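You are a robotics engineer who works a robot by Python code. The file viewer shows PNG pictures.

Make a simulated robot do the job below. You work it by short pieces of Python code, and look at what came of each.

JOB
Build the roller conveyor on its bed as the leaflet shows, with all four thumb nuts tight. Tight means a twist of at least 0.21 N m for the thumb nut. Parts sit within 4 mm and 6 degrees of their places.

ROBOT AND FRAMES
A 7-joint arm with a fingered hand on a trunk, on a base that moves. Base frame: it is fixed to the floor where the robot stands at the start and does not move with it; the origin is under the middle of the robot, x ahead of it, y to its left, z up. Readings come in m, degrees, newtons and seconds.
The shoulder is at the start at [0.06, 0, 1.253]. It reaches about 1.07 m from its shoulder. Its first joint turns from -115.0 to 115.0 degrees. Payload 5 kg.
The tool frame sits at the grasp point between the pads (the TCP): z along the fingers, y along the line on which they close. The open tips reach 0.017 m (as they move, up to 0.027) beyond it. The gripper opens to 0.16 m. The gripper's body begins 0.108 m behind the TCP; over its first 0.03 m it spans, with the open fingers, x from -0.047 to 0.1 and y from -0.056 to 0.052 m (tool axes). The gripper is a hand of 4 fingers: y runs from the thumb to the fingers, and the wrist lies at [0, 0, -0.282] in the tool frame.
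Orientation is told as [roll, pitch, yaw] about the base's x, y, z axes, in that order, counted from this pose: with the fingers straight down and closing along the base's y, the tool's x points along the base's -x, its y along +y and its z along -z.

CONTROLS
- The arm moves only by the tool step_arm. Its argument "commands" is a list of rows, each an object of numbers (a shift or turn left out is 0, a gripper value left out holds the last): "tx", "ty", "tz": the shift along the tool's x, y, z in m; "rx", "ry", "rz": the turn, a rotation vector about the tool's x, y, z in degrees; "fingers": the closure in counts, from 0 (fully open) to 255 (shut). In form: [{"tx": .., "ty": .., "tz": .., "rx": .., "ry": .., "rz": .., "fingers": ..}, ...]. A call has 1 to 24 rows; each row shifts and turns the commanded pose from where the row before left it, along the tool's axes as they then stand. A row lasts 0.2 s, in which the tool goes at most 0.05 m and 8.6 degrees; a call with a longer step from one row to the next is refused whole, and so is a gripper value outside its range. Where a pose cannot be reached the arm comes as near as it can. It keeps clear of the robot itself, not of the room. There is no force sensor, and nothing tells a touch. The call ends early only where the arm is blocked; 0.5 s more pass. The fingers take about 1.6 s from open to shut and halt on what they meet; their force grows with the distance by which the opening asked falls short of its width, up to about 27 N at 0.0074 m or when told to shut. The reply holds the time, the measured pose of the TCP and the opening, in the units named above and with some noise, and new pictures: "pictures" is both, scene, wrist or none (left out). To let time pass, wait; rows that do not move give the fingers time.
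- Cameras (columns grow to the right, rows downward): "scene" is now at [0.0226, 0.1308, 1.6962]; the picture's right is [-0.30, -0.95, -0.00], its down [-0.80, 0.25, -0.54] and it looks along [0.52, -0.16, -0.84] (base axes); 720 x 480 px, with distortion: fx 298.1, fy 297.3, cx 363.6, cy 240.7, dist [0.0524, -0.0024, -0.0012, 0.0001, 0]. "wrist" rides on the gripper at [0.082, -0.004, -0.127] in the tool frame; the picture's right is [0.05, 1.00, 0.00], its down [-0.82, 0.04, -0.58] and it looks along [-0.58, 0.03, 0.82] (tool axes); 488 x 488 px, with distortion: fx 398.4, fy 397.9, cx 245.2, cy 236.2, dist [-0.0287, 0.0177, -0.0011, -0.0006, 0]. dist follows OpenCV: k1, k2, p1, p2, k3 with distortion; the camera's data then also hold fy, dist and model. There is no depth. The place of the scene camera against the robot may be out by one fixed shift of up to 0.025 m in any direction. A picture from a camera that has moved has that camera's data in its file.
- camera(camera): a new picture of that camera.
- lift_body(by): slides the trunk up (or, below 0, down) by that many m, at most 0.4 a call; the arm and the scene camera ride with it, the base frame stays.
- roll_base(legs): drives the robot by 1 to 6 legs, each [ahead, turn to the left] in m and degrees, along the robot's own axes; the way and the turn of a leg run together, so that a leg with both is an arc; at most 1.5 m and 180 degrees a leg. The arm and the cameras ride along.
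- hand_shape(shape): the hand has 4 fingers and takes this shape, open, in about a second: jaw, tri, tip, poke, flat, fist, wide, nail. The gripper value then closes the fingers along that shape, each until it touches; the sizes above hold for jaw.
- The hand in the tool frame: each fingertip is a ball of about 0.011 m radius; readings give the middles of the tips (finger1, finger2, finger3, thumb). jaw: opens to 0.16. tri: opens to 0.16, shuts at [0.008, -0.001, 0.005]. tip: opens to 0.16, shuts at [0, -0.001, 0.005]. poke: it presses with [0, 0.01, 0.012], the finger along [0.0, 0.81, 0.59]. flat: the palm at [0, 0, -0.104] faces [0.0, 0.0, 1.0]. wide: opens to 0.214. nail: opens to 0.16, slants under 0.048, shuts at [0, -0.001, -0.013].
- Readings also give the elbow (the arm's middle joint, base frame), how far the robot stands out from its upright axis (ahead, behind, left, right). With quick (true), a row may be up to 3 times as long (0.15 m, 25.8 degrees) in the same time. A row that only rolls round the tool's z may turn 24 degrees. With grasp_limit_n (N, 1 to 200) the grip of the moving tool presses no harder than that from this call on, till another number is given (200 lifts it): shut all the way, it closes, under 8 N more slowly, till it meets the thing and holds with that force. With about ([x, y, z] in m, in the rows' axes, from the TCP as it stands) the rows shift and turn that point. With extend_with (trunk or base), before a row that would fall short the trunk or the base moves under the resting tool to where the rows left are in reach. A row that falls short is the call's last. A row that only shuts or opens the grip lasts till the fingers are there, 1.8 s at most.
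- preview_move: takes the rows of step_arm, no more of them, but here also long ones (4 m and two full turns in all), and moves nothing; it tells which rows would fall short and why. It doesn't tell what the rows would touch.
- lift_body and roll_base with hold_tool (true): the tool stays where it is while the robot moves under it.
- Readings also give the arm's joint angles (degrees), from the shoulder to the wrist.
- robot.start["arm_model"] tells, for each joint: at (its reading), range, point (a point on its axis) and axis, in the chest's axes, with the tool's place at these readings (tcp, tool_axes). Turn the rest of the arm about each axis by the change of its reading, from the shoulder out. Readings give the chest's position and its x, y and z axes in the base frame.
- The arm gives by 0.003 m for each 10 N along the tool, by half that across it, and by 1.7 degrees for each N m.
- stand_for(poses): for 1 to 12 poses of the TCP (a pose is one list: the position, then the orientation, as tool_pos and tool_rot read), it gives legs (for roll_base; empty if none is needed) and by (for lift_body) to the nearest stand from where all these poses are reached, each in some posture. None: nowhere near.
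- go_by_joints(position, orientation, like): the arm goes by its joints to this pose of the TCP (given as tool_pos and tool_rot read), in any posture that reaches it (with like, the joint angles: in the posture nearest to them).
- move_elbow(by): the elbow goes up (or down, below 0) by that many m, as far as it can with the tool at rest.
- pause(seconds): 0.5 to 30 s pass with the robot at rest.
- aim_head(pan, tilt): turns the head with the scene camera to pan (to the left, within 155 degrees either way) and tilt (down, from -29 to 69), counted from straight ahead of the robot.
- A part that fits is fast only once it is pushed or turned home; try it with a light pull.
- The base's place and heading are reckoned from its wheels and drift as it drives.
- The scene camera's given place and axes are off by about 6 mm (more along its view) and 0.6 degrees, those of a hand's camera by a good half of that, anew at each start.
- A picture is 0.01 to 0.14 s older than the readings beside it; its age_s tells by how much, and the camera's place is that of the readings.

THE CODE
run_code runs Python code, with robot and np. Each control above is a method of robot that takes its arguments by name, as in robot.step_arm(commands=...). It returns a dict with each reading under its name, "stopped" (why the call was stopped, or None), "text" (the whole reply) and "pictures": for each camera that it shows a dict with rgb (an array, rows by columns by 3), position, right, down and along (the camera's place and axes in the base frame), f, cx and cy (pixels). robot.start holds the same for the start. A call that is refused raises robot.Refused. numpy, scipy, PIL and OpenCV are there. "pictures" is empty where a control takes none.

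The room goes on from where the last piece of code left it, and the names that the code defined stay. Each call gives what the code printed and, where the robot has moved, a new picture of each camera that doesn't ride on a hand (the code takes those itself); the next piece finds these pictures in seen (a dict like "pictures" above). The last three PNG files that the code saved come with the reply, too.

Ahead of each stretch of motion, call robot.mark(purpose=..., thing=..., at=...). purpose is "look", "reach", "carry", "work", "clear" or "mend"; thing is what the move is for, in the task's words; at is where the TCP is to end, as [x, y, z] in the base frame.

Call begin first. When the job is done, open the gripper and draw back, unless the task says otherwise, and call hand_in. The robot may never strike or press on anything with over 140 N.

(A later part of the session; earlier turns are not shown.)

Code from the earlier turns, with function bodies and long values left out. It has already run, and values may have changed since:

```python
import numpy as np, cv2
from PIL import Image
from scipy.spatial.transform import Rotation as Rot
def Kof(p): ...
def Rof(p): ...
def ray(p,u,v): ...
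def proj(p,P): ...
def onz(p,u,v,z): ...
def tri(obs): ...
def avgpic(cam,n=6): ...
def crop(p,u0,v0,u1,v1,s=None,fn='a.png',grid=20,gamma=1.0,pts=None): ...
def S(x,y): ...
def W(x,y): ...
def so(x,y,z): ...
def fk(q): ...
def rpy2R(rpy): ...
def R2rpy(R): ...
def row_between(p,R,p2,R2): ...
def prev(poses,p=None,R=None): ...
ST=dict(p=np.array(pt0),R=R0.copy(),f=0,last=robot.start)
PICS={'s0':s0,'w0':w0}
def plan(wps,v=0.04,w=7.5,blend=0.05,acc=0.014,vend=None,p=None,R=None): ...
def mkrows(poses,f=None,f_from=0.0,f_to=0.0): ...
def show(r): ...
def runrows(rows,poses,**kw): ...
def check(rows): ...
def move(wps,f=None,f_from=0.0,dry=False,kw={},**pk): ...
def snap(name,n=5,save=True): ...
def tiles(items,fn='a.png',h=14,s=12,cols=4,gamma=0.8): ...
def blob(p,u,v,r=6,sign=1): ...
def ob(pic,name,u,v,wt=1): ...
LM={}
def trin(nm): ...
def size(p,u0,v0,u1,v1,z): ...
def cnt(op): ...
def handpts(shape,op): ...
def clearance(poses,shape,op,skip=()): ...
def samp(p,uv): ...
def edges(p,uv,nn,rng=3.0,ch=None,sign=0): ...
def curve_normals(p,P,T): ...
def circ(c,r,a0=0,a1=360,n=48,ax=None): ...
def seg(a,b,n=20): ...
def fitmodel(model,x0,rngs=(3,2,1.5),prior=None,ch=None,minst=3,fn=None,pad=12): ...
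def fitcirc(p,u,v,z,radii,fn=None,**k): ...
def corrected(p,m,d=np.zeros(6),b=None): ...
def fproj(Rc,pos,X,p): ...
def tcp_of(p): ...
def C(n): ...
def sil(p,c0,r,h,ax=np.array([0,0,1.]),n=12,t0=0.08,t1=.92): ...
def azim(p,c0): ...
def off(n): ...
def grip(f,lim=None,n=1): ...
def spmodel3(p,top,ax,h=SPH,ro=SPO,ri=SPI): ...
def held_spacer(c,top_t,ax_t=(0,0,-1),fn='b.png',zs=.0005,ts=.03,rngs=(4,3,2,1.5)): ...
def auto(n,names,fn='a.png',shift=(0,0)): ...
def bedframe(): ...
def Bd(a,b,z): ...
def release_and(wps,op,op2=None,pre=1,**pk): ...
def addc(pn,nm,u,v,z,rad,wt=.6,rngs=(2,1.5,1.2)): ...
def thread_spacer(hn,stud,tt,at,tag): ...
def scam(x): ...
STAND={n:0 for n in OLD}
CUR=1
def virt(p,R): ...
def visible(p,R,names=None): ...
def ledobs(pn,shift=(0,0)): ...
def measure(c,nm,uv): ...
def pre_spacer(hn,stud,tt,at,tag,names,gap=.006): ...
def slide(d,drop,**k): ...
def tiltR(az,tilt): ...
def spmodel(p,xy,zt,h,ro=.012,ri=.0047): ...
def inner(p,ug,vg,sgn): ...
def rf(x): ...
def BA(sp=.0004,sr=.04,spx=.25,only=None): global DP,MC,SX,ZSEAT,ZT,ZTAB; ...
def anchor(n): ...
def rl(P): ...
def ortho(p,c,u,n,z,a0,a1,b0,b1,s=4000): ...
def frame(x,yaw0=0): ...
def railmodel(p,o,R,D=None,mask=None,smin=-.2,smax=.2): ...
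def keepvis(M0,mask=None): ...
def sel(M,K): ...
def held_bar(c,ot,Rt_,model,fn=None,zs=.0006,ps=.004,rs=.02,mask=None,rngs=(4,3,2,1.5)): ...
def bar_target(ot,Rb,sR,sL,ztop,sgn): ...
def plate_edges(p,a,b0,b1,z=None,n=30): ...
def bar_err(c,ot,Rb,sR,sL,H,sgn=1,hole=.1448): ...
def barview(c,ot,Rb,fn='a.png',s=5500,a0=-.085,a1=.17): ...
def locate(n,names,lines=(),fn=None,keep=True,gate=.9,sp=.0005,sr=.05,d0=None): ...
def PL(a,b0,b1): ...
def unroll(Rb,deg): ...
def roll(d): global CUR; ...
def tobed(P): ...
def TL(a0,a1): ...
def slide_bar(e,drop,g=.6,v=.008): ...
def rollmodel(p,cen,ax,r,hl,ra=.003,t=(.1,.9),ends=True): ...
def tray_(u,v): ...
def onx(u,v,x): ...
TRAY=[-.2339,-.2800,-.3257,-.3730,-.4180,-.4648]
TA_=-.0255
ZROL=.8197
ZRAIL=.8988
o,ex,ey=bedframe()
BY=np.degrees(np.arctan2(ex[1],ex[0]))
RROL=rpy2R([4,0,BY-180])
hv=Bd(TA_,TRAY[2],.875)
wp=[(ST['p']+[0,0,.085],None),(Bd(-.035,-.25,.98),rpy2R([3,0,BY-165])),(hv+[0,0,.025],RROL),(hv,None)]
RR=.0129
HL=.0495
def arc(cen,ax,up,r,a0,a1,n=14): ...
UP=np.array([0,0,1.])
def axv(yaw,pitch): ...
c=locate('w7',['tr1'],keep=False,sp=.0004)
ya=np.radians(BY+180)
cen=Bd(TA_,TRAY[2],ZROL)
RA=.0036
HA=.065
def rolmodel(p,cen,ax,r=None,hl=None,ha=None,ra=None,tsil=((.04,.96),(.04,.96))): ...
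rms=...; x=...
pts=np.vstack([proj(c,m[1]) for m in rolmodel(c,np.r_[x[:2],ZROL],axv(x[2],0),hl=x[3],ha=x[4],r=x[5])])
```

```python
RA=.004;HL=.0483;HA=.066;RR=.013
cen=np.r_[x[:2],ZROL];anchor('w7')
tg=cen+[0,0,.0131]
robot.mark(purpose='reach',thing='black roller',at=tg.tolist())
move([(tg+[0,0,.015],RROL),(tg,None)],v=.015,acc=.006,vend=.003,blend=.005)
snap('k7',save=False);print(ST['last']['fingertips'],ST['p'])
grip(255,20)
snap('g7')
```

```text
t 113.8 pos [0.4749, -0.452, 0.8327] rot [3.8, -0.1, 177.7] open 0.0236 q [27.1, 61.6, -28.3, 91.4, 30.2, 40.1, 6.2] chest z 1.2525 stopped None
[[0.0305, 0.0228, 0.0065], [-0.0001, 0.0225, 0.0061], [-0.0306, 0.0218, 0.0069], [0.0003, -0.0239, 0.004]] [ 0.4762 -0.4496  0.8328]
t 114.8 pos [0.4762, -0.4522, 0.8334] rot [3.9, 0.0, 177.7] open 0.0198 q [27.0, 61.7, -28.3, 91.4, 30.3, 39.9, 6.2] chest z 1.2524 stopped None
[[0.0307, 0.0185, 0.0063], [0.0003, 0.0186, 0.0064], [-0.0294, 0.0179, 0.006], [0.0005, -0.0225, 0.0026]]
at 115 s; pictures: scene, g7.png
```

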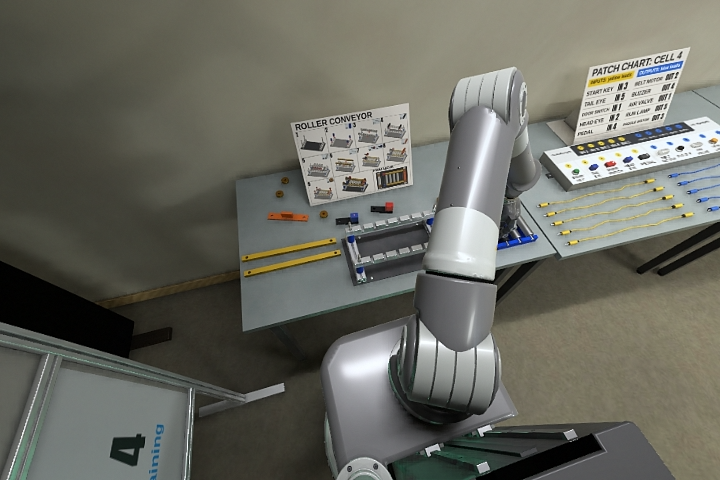

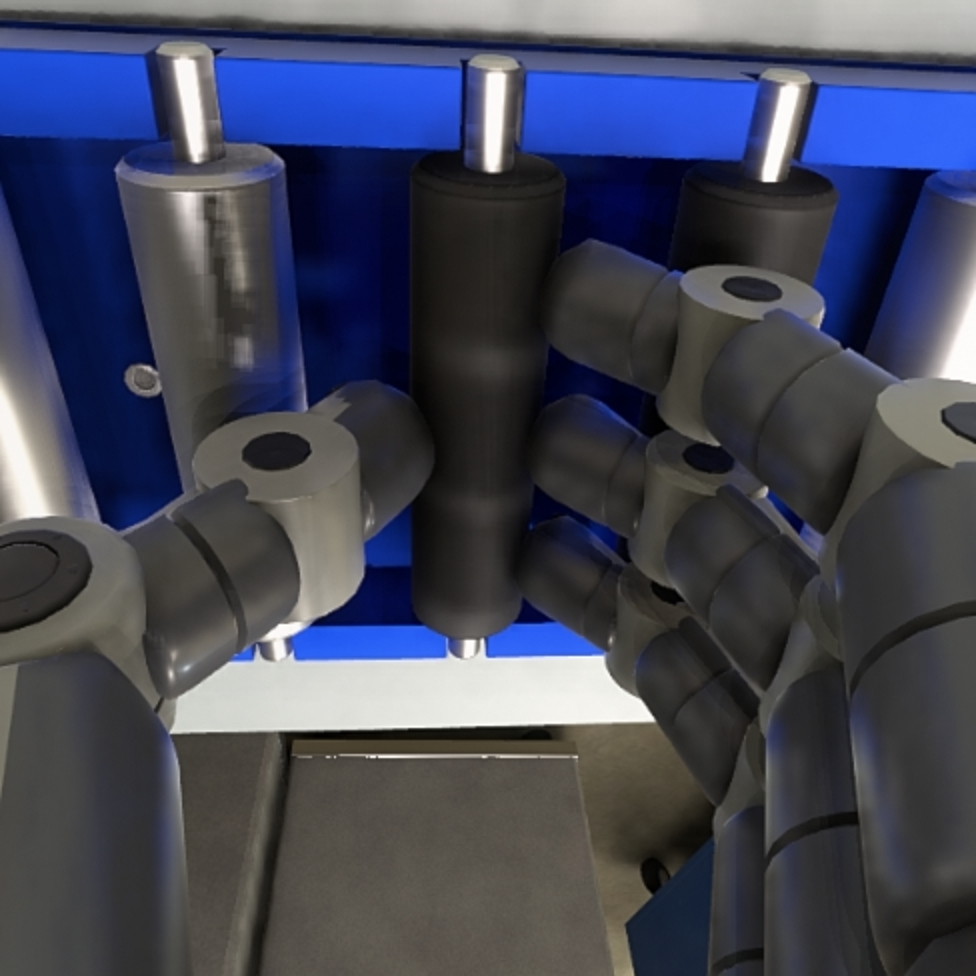

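```python
def fingermask(p):
    M=np.zeros((488,488),np.uint8)
    cv2.fillPoly(M,[np.int32([(0,255),(90,215),(165,185),(205,188),(222,205),(222,240),(205,255),(180,300),(85,355),(97,488),(0,488)])],1)
    cv2.fillPoly(M,[np.int32([(268,135),(295,115),(420,130),(488,185),(488,488),(345,488),(340,395),(290,320),(258,300),(252,270),(260,215)])],1);return M
MR=fingermask(None)
def held_roller(c,ct,at,fn=None,zs=.001,rngs=(5,4,3,2,1.5)):
    cen=c['tcp']+c['Rt']@ct;ax=c['Rt']@at;x0=np.r_[cen,np.arctan2(ax[1],ax[0]),np.arcsin(ax[2])]
    m=lambda x:rolmodel(c,x[:3],axv(x[3],x[4]));K=keepvis(m(x0),MR)
    x,rms=fitmodel(lambda x:sel(m(x),K),x0,rngs=rngs,prior=lambda x:[(x[2]-x0[2])/zs,(x[4]-x0[4])/.02],fn=fn)
    ct=c['Rt'].T@(x[:3]-c['tcp']);at=c['Rt'].T@axv(x[3],x[4]);b=tobed(x[:3])
    print('roller bed',np.round(b*1e3,2),'yaw',round((np.degrees(x[3])-BY)%360-180,2),'pitch',round(np.degrees(x[4]),2),'tool',np.round(ct*1e3,2),np.round(np.degrees(at[1:]),2),'rms',round(rms,2));return ct,at
c=locate('g7',['tr1'],keep=False);ct,at=held_roller(c,c['Rt'].T@(cen+[0,-.001,0]-c['tcp']),c['Rt'].T@axv(ya,0),zs=.0003)
robot.mark(purpose='carry',thing='black roller',at=Bd(0,.105,.904).tolist())
move([(ST['p']+[0,0,.016],None)],v=.012,acc=.005)
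snap('l7');c=C('l7');ct,at=held_roller(c,ct,at,fn='a.png',zs=.003)
```

```text
g7 tcp [ 0.4758 -0.4498  0.8334] [  3.88  -0.07 177.73] d [0.11 2.6  0.07] [ 0. -0. -0.] {'tr1': [-0.1, -0.0]} []
roller bed [ -26.55 -325.48  819.69] yaw -0.28 pitch 0.2 tool [ 0.22 -1.09 13.66] [-0.06 -0.14] rms 0.16
t 115.9 pos [0.476, -0.4522, 0.8482] rot [3.8, -0.1, 177.7] open 0.0197 q [26.5, 60.1, -29.0, 92.0, 29.2, 41.2, 6.3] chest z 1.2524 stopped None
roller bed [ -25.88 -328.01  833.97] yaw -0.26 pitch 0.23 tool [ 0.14 -1.17 14.18] [-0.07 -0.21] rms 0.14
at 116 s; pictures: scene, l7.png, a.png
```

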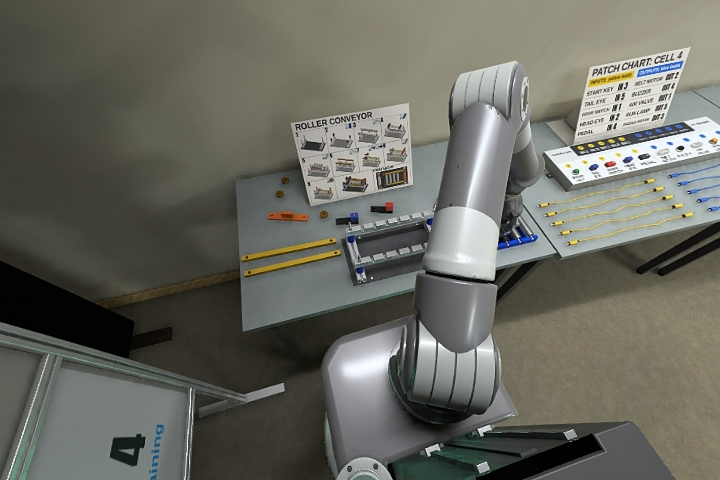

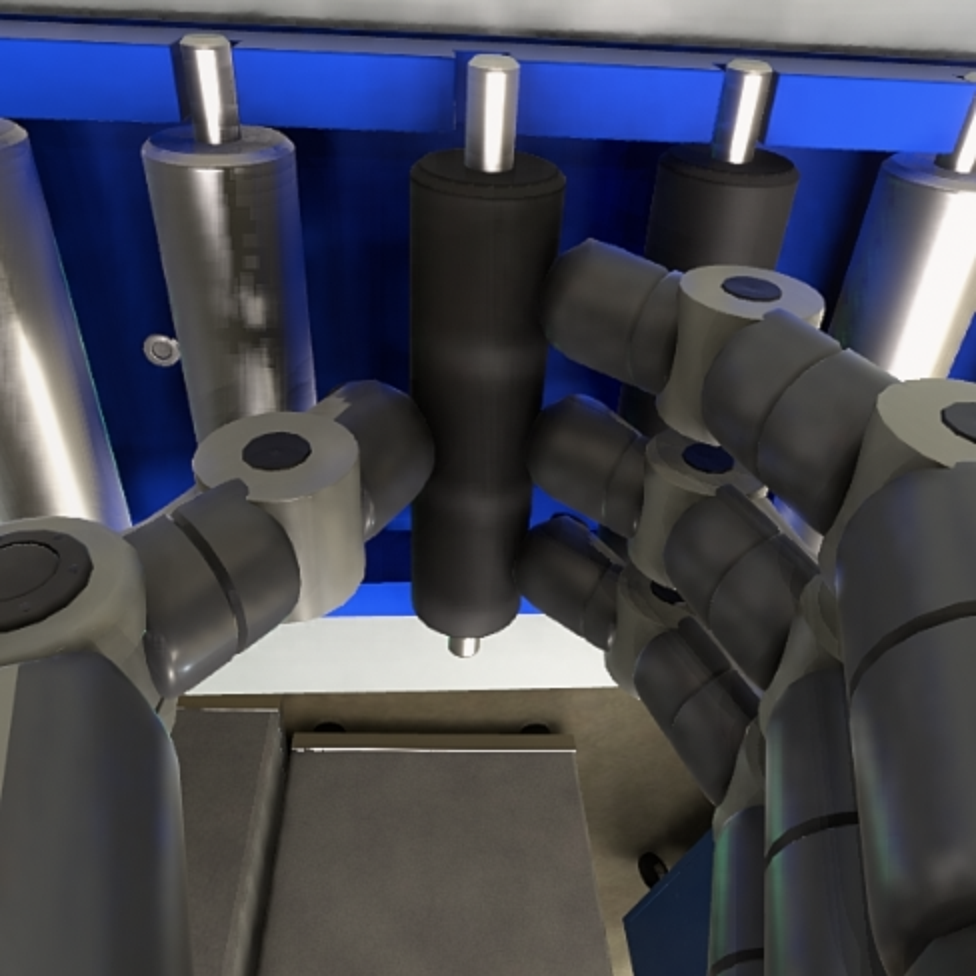

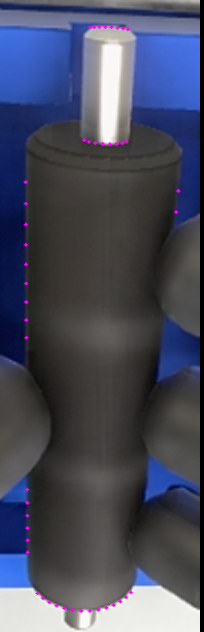

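```python
NOTCH=[(2.5-i)*.0419 for i in range(6)]
def roller_target(ct,at,b,z,a=0,R=None):
    R=RROL if R is None else R;ax=R@at;o,ex,ey=bedframe()
    Q=Rot.align_vectors([-ex],[ax])[0].as_matrix();R=Q@R;return Bd(a,b,z)-R@ct,R
hv,Rn=roller_target(ct,at,NOTCH[0],ZRAIL+.014)
wp=[(np.r_[ST['p'][:2]+[.005,.015],.978],None),(np.r_[hv[:2]+[0,-.02],.978],Rn),(hv+[0,0,.015],None),(hv,None)]
ps=plan(wp,blend=[.06,.04,.01],v=.04,acc=.008);print(clearance(ps,'jaw',.02),len(ps),[np.round(tobed(p),3).tolist() for p,R in ps if abs(tobed(p)[1]+.145)<.05])
move(wp,blend=[.06,.04,.01],v=.04,acc=.008,vend=.005)
snap('h7');c=C('h7');ct,at=held_roller(c,ct,at,zs=.002)
```

```text
{'NR': 0.027, 'NL': 0.046, 'FR': 0.04, 'FL': 0.046, 'leaf': 0.264, 'minz': 0.833} 20 [[-0.015, -0.189, 0.978], [-0.013, -0.15, 0.978], [-0.011, -0.111, 0.978]]
t 120.4 pos [0.5184, -0.0229, 0.9277] rot [3.6, 0.1, 178.1] open 0.0195 q [-31.3, 39.4, -36.1, 123.9, 32.2, 33.4, 47.9] chest z 1.2525 stopped None
roller bed [  0.96 102.64 912.66] yaw 0.0 pitch 0.13 tool [ 0.32 -1.05 14.51] [-0.18 -0.19] rms 0.1
at 120 s; pictures: scene, h7.png
```

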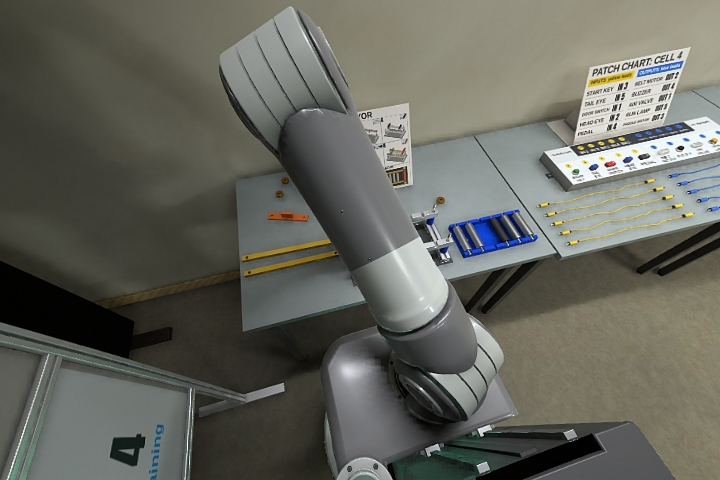

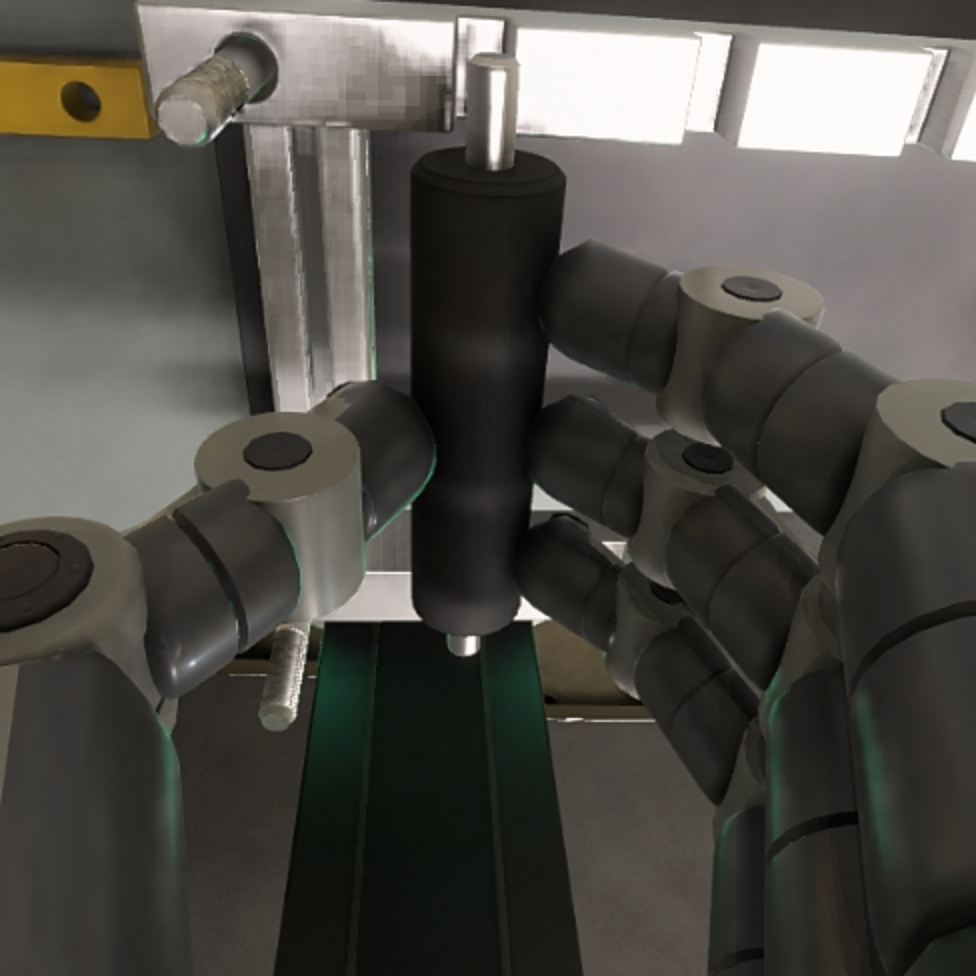

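```python
c=C('h7');print([proj(c,LM[k]) for k in('FL','NL','y2R')]);NEW=[]
addc('h7','FL',91,60,ZT,[.003],.8,rngs=(3,2,1.5));addc('h7','NL',138,359,ZT,[.003],.8);addc('h7','y2R',40.3,50.5,LM['y2R'][2],[.0049],.6);tiles(NEW,h=16,s=10)
BA(only=['h7']);c=C('h7');ct,at=held_roller(c,ct,at,zs=.002)
o,ex,ey=bedframe()
im=ortho(c,Bd(0,0,ZRAIL),-ey,-ex,0,-.17,0.0,-.08,.08,s=7000)
for b in NOTCH[:3]:
    for s_ in(-.005,.005):x_=int((-b+s_+.17)*7000);cv2.line(im,(x_,30),(x_,im.shape[0]),(255,0,255),1)
for a in(-.070,-.052,.052,.070):y_=int((a+.08)*7000);cv2.line(im,(0,y_),(im.shape[1],y_),(0,255,0),1)
Image.fromarray(im).save('b.png')
```

```text
[array([88.4594, 59.9387]), array([136.5739, 360.7552]), array([38.7809, 50.8915])]
cost 37.9 n 117 mount mm [2.399  1.5439 4.8119] deg [-0.0155 -0.1237 -0.0498] ZT 0.9376 stands {0: [-1.65, -1.77, -0.01, 0.01, 0.0, -0.17], 1: [-1.44, -0.11, 0.15, -0.01, -0.0, -0.04]}
h7 d [-0.    0.12  0.01] [0.   0.   0.02] {'FL': [-0.1, -0.0], 'NL': [0.2, -0.0], 'y2R': [-0.1, 0.1]}
roller bed [  0.97 103.13 912.74] yaw 0.02 pitch 0.14 tool [ 0.2  -1.17 14.44] [-0.18 -0.21] rms 0.1
at 120 s; pictures: a.png, b.png
```

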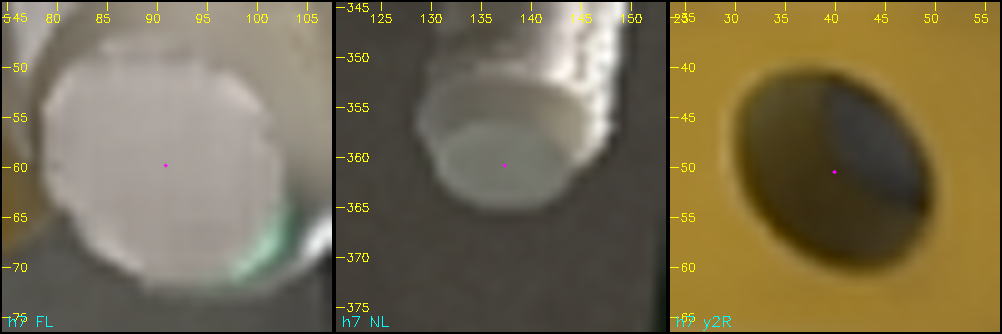

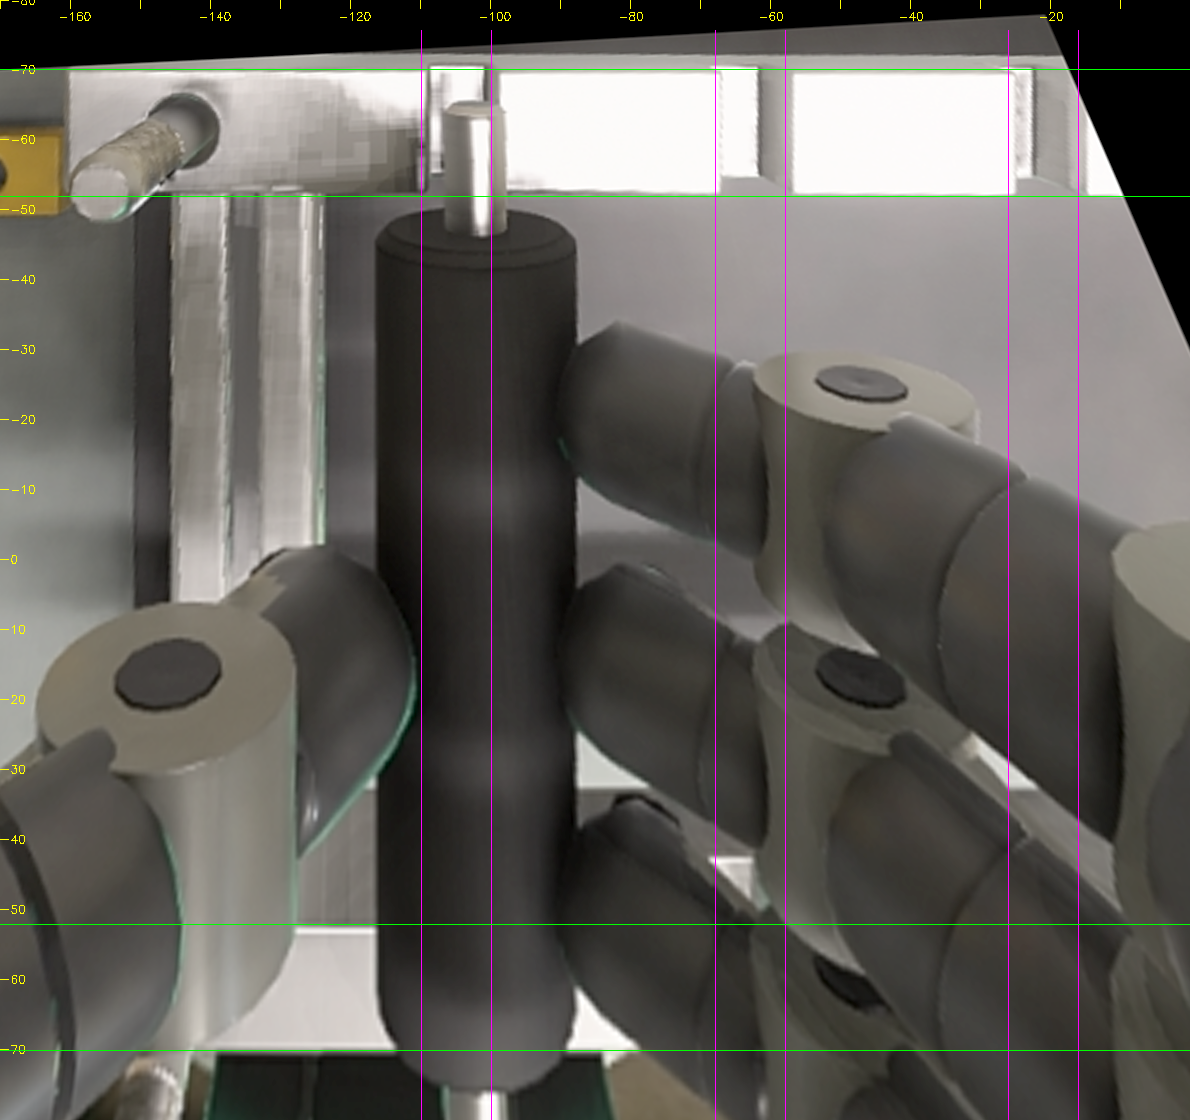

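```python
NOFF=-.0004;ZAX=ZRAIL-.008
def lower_roller(hn,ct,at,i,dz):
    anchor(hn);p1,Rn=roller_target(ct,at,NOTCH[i]+NOFF,ZAX+dz,R=ST['R'])
    return move([(np.r_[p1[:2],ST['p'][2]-.006],Rn),(p1,None)],v=.009,acc=.004,vend=.003,blend=.002)
lower_roller('h7',ct,at,0,.0002)
snap('j7');c=locate('j7',['NL','y2R'],keep=False);held_roller(c,ct,at,zs=.002);print(ST['p'],ZAX)
```

```text
t 121.7 pos [0.5183, -0.0224, 0.9063] rot [3.8, 0.5, 178.2] open 0.0193 q [-29.2, 41.7, -33.0, 123.8, 35.9, 29.9, 46.9] chest z 1.2525 stopped None
j7 tcp [ 0.518  -0.021   0.9054] [  3.83   0.46 178.1 ] d [ 0.56  0.39 -0.49] [ 0.03 -0.01  0.02] {'NL': [0.1, -0.1], 'y2R': [-0.3, 0.1]} []
roller bed [  0.48 104.77 891.15] yaw -0.16 pitch 0.38 tool [ 0.21 -1.1  14.17] [-0.26 -0.86] rms 0.11
[ 0.5175 -0.0215  0.9055] 0.8908
at 122 s; pictures: scene, j7.png
```

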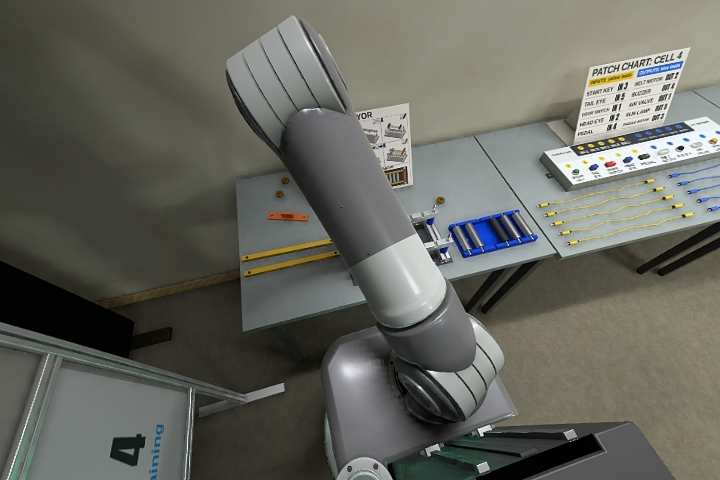

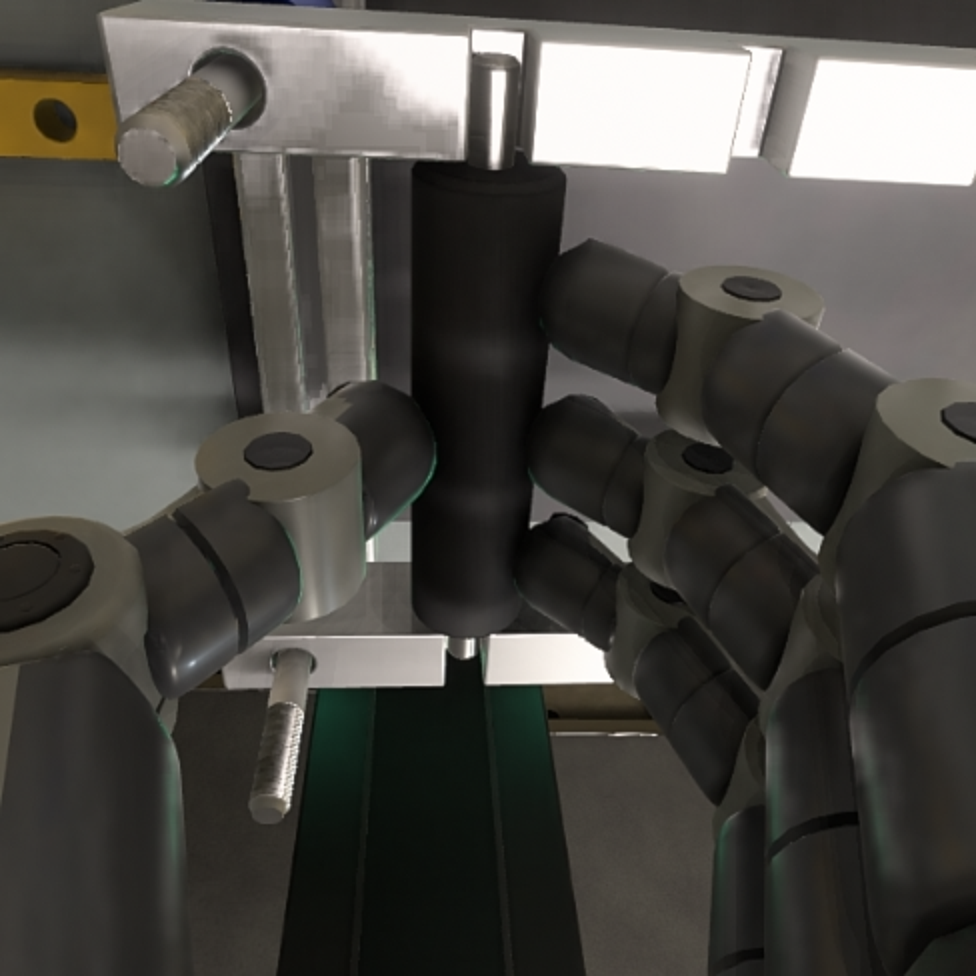

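```python
def to_tray(i,name,tag,op=.0255):
    hv=Bd(-.026,TRAY[i],.866)
    wp=[(np.r_[ST['p'][:2],.972],None),(np.r_[hv[:2]+[0,.02],.972],RROL),(hv+[0,0,.02],None),(hv,None)]
    ps=plan(wp,blend=[.035,.055,.01],v=.045);print(clearance(ps,'jaw',op),len(ps))
    robot.mark(purpose='reach',thing=name,at=Bd(-.026,TRAY[i],.833).tolist())
    move(wp,blend=[.035,.055,.01],v=.045,vend=.006)
    snap('w'+tag);c=C('w'+tag)
    ct,at=held_roller(c,c['Rt'].T@(Bd(-.026,TRAY[i],ZROL)-c['tcp']),c['Rt'].T@axv(np.radians(BY+180),0),zs=.0002,rngs=(7,5,3,2,1.5),fn='a.png')
    return c['tcp']+c['Rt']@ct,c['Rt']@at
robot.mark(purpose='clear',thing='black roller',at=Bd(0,.105,.97).tolist())
grip(cnt(.0255))
cen,ax=to_tray(3,'black roller','8')
```

```text
t 122.5 pos [0.5185, -0.0221, 0.9067] rot [3.8, 0.5, 178.2] open 0.0242 q [-29.2, 41.6, -33.0, 123.8, 36.0, 29.8, 46.9] chest z 1.2525 stopped None
[[0.03, 0.0215, 0.0057], [-0.0001, 0.0211, 0.0058], [-0.0302, 0.0201, 0.006], [0.0002, -0.0239, 0.0032]]
{'NR': 0.024, 'NL': 0.045, 'FR': 0.04, 'FL': 0.046, 'leaf': 0.258, 'minz': 0.846} 18
t 126.9 pos [0.4722, -0.497, 0.8679] rot [4.2, 0.3, 177.6] open 0.0255 q [30.3, 60.8, -29.9, 86.2, 25.9, 46.2, 4.6] chest z 1.2525 stopped None
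roller bed [ -25.7  -374.02  819.7 ] yaw -0.18 pitch 0.35 tool [ 1.19 -2.34 48.11] [ 0.15 -0.71] rms 0.13
at 127 s; pictures: scene, w8.png, a.png
```

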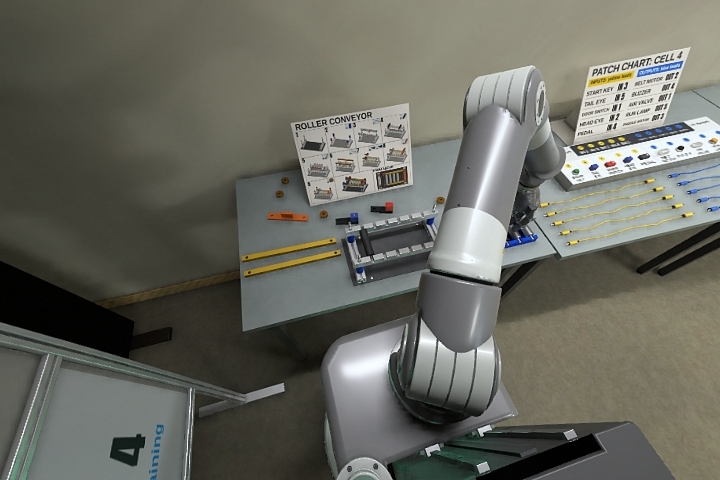

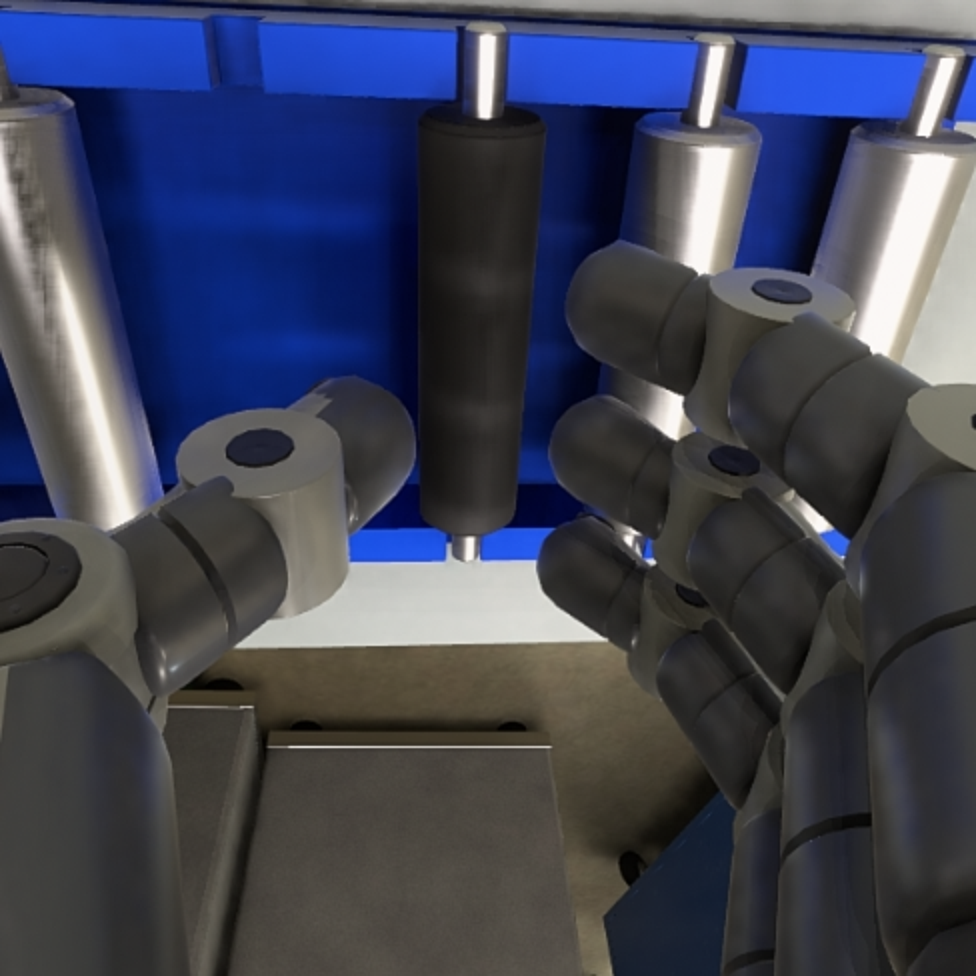

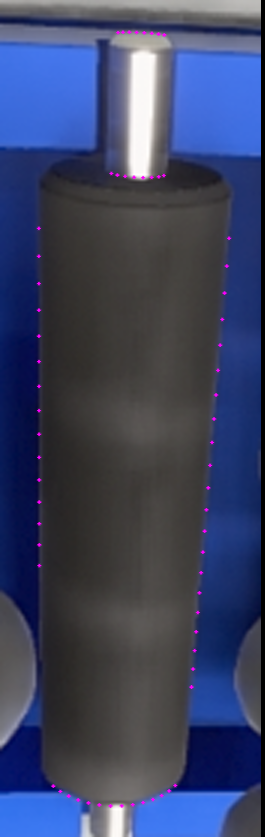

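```python
def pick_roller(tag,cen,name,i,side=0.,h=.0131):
    anchor('w'+tag);o,ex,ey=bedframe();tg=cen+[0,0,h]+ey*side
    robot.mark(purpose='reach',thing=name,at=tg.tolist())
    move([(tg+[0,0,.012],RROL),(tg,None)],v=.015,acc=.006,vend=.003,blend=.005)
    grip(255,20)
    snap('g'+tag,save=False);c=C('g'+tag)
    ct,at=held_roller(c,np.array([.0002,-.0012,(c['tcp'][2]-ZROL)]),np.array([-1.,0,0]),zs=.0004)
    if abs(ST['last']['opening']-.02)>.004:raise RuntimeError('odd opening')
    hv,Rn=roller_target(ct,at,NOTCH[i]+NOFF,ZRAIL+.014)
    robot.mark(purpose='carry',thing=name,at=Bd(0,NOTCH[i],.905).tolist())
    wp=[(np.r_[ST['p'][:2]+[.003,.006],.978],None),(np.r_[hv[:2],.978],Rn),(hv,None)]
    bl=[.055,.03];ps=plan(wp,blend=bl,v=.04,acc=.008,vend=.005);print(clearance(ps,'jaw',.02),len(ps),'over studs z',min(p[2] for p,R in plan(wp,blend=bl,v=.004) if abs(tobed(p)[1]+.145)<.012))
    move(wp,blend=bl,v=.04,acc=.008,vend=.005)
    snap('h'+tag);return held_roller(C('h'+tag),ct,at,zs=.002)
ct,at=pick_roller('8',cen,'black roller',5,side=.001)
```

```text
t 128.4 pos [0.4745, -0.4981, 0.8348] rot [4.1, -0.1, 178.1] open 0.0255 q [31.2, 64.7, -28.6, 83.9, 27.0, 44.4, 4.9] chest z 1.2526 stopped None
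t 129.5 pos [0.4737, -0.497, 0.8332] rot [3.9, -0.2, 178.1] open 0.0195 q [31.3, 64.8, -28.5, 83.9, 27.0, 44.4, 4.8] chest z 1.2525 stopped None
[[0.0307, 0.0206, 0.0067], [-0.0001, 0.0197, 0.0063], [-0.03, 0.0197, 0.0064], [0.0001, -0.0215, 0.0042]]
roller bed [ -26.2  -373.62  819.67] yaw -0.08 pitch 0.32 tool [ 0.87  0.15 13.46] [-0.27 -0.16] rms 0.15
{'NR': 0.017, 'NL': 0.197, 'FR': 0.019, 'FL': 0.197, 'leaf': 0.265, 'minz': 0.818} 18 over studs z 0.978
t 133.4 pos [0.5098, -0.2298, 0.9259] rot [3.9, -0.3, 178.1] open 0.0189 q [-2.4, 42.2, -33.8, 116.5, 28.7, 35.6, 25.4] chest z 1.252 stopped None
roller bed [  -0.49 -105.48  911.54] yaw -0.7 pitch 1.18 tool [ 0.76  0.06 14.3 ] [-0.77 -1.03] rms 0.15
at 133 s; pictures: scene, h8.png
```

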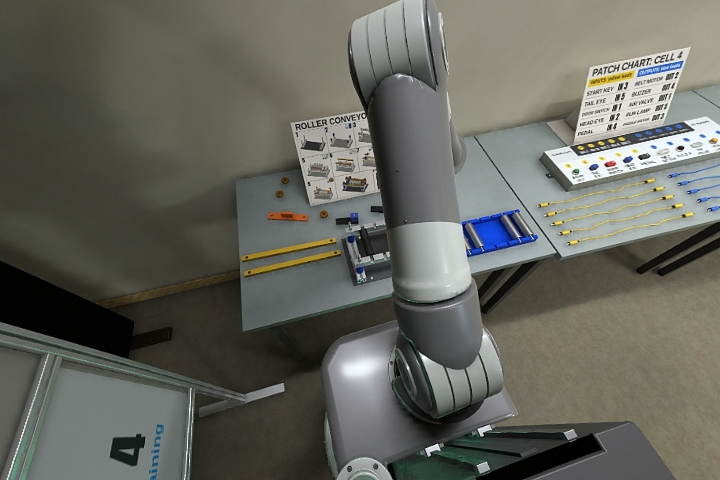

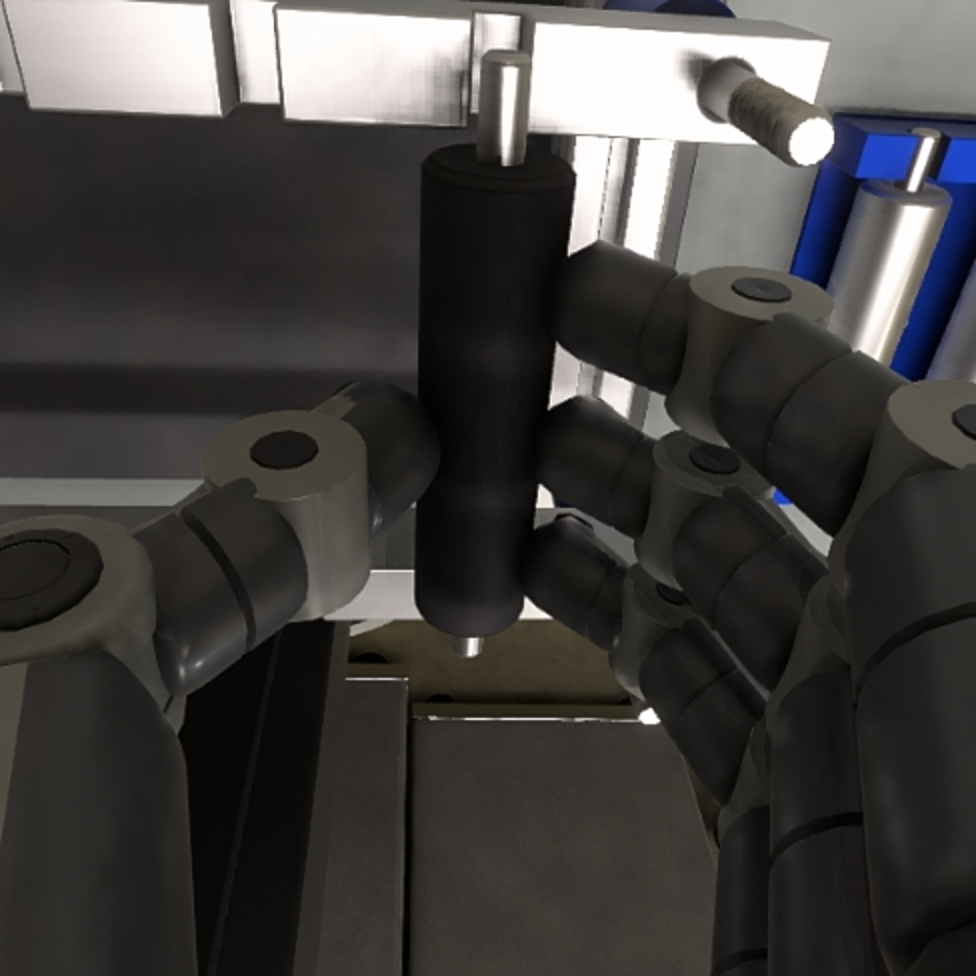

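```python
MH=MR.copy();cv2.fillPoly(MH,[np.int32([(228,18),(272,18),(272,68),(294,75),(280,320),(245,335),(200,320),(200,68),(228,68)])],1);MH=cv2.dilate(MH,np.ones((7,7),np.uint8))
RAILOFF={'F':np.array([.0001,-.0008]),'N':np.array([.0002,.0002])}
def rails_on_bed(p,which=('F','N')):
    o,ex,ey=bedframe();M=[]
    for k in which:
        M+=[m for m in railmodel(p,Bd((.0609 if k=='F' else -.0609)+RAILOFF[k][0],RAILOFF[k][1],ZRAIL),np.c_[-ey,ex,UP]) if len(m[1])!=20]
    return M
def locate_rails(n,mask=None,fn='b.png',extra=()):
    DP.pop(n,None);STAND.setdefault(n,CUR);p=PICS[n];c=C(n);K=keepvis(rails_on_bed(c),MH if mask is None else mask)
    for P0,P1 in extra:pass
    def m(x):return sel(rails_on_bed(corrected(p,MC,x)),K)
    x,rms=fitmodel(m,np.zeros(6),rngs=(6,4,3,2,1.5),prior=lambda x:np.r_[x[:2]/.0012,x[2]/.0005,x[3:]/np.radians(.04)])
    DP[n]=x;c=C(n);print(n,'d',np.round(x[:3]*1e3,2),np.round(np.degrees(x[3:]),2),'rms',round(rms,2))
    if fn:crop(c,0,0,488,360,pts=np.vstack([proj(c,q[1]) for q in m(x)]),fn=fn,s=3,grid=0)
    return c
c=locate('h8',['FR'],keep=False,sp=.001);held_roller(c,ct,at,zs=.002)
c=locate_rails('h8');ct,at=held_roller(c,ct,at,zs=.002)
```

```text
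h8 tcp [ 0.5095 -0.2293  0.9254] [  3.92  -0.2  178.08] d [ 0.55  0.53 -0.36] [0. 0. 0.] {'FR': [-0.0, -0.0]} []
roller bed [   0.01 -104.94  911.11] yaw -0.71 pitch 1.26 tool [ 0.73  0.05 14.37] [-0.77 -1.11] rms 0.11
h8 d [0.83 0.21 0.22] [-0.   -0.01  0.36] rms 0.26
roller bed [   0.31 -105.24  911.69] yaw -0.35 pitch 1.25 tool [ 0.73  0.05 14.37] [-0.77 -1.11] rms 0.11
at 133 s; pictures: b.png
```

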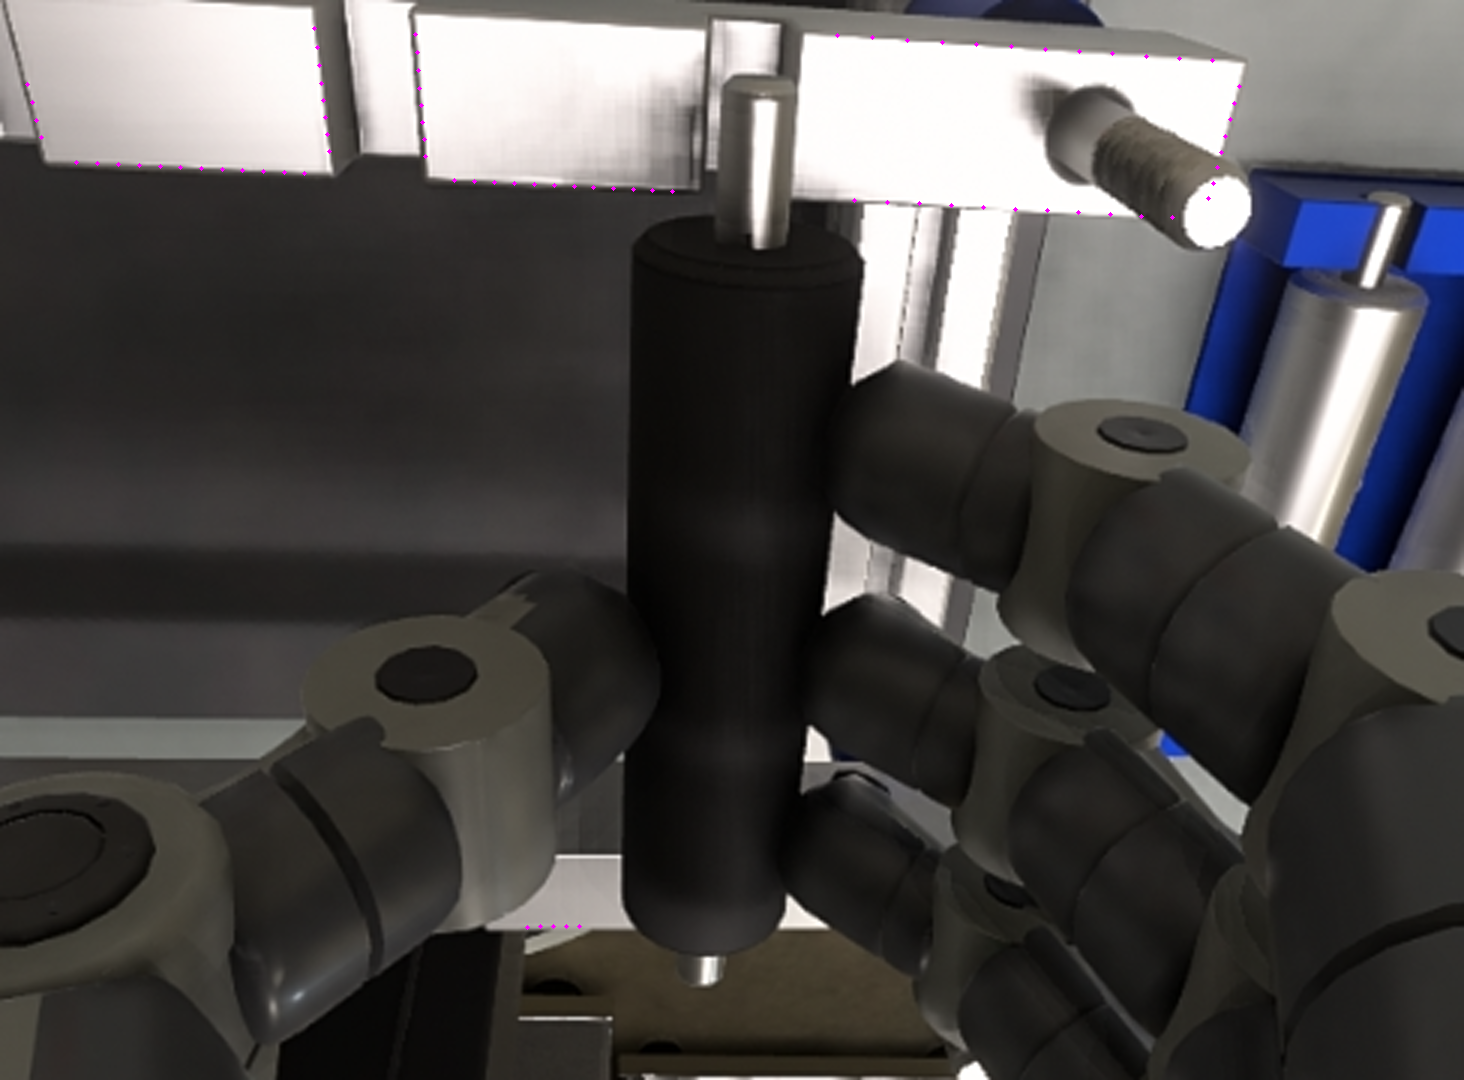

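```python
RAILYAW={'F':-.3,'N':0.}
def rails_on_bed(p,which=('F','N')):
    o,ex,ey=bedframe();M=[]
    for k in which:
        M+=[m for m in railmodel(p,Bd((.0609 if k=='F' else -.0609)+RAILOFF[k][0],RAILOFF[k][1],ZRAIL),Rot.from_euler('z',RAILYAW[k],degrees=True).as_matrix()@np.c_[-ey,ex,UP]) if len(m[1])!=20]
    return M
c=locate_rails('h8',fn=None);ct,at=held_roller(c,ct,at,zs=.002)
lower_roller('h8',ct,at,5,.0002)
snap('j8');c=locate_rails('j8',fn=None);held_roller(c,ct,at,zs=.002);print(ST['p'],ZAX)
```

```text
h8 d [0.31 0.55 0.22] [-0.   -0.01  0.06] rms 0.27
roller bed [  -0.23 -104.92  911.66] yaw -0.65 pitch 1.28 tool [ 0.73  0.05 14.4 ] [-0.77 -1.15] rms 0.13
t 134.7 pos [0.5085, -0.231, 0.9049] rot [4.3, 1.2, 179.1] open 0.0194 q [0.4, 43.5, -30.2, 117.3, 33.0, 30.3, 23.1] chest z 1.2521 stopped None
j8 d [ 0.31  0.6  -0.19] [ 0.   -0.36 -0.  ] rms 0.23
roller bed [   0.33 -105.85  891.12] yaw -0.13 pitch -0.22 tool [ 1.03  0.11 13.48] [-1.08 -1.46] rms 0.13
[ 0.5091 -0.2295  0.9053] 0.8908
at 135 s; pictures: scene, j8.png
```

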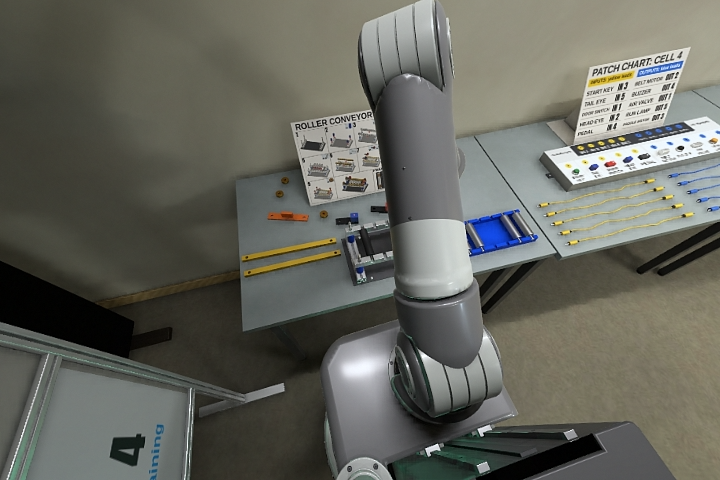

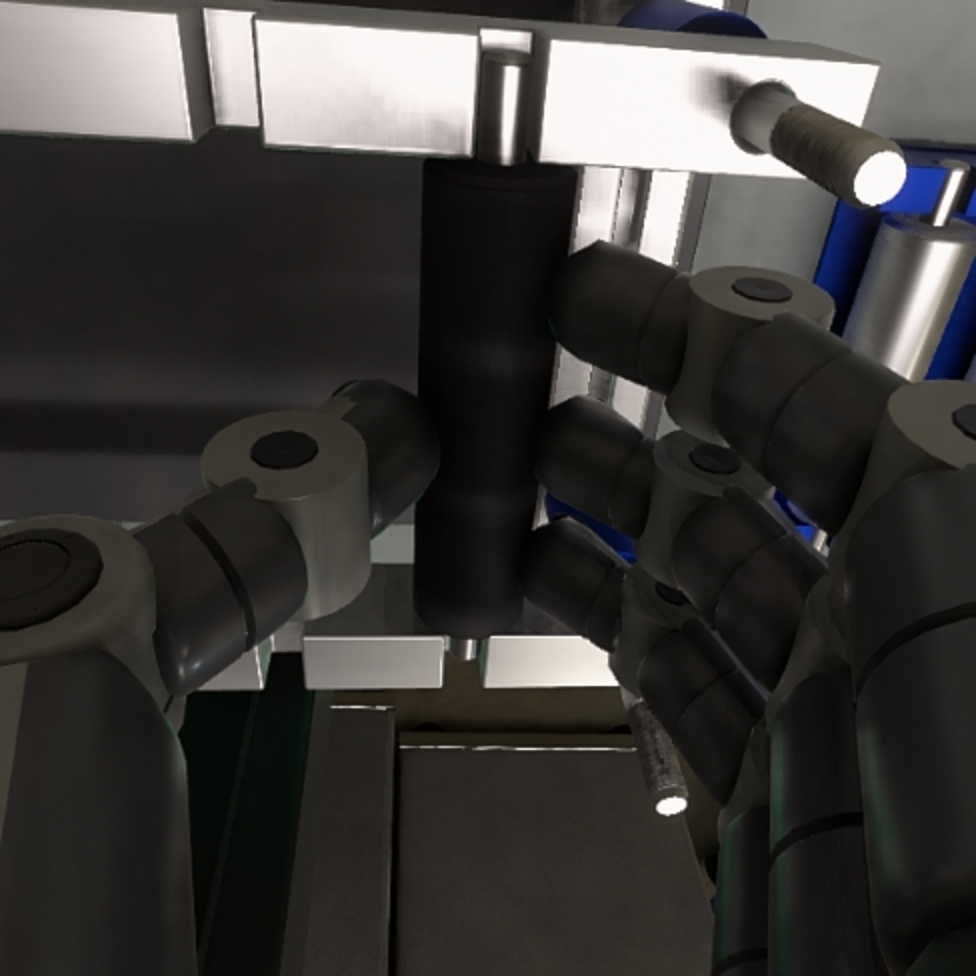

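```python
robot.mark(purpose='clear',thing='black roller',at=Bd(0,-.105,.97).tolist())
grip(cnt(.0255))
cen,ax=to_tray(1,'steel roller','9')
```

```text
t 135.5 pos [0.5086, -0.2306, 0.905] rot [4.4, 1.3, 179.0] open 0.0236 q [0.4, 43.4, -30.2, 117.4, 33.0, 30.3, 23.1] chest z 1.252 stopped None
[[0.0298, 0.0213, 0.0058], [-0.0008, 0.0218, 0.0062], [-0.0302, 0.021, 0.0065], [-0.0001, -0.0243, 0.0039]]
{'NR': 0.015, 'NL': 0.195, 'FR': 0.017, 'FL': 0.196, 'leaf': 0.259, 'minz': 0.846} 11
t 138.5 pos [0.4784, -0.4051, 0.8667] rot [4.1, 0.0, 178.2] open 0.0257 q [21.6, 54.9, -29.2, 100.2, 30.5, 37.6, 8.1] chest z 1.2525 stopped None
roller bed [ -25.35 -281.48  819.71] yaw -0.09 pitch -0.0 tool [ 0.35 -2.8  46.87] [-0.32 -0.03] rms 0.12
at 138 s; pictures: scene, w9.png, a.png
```

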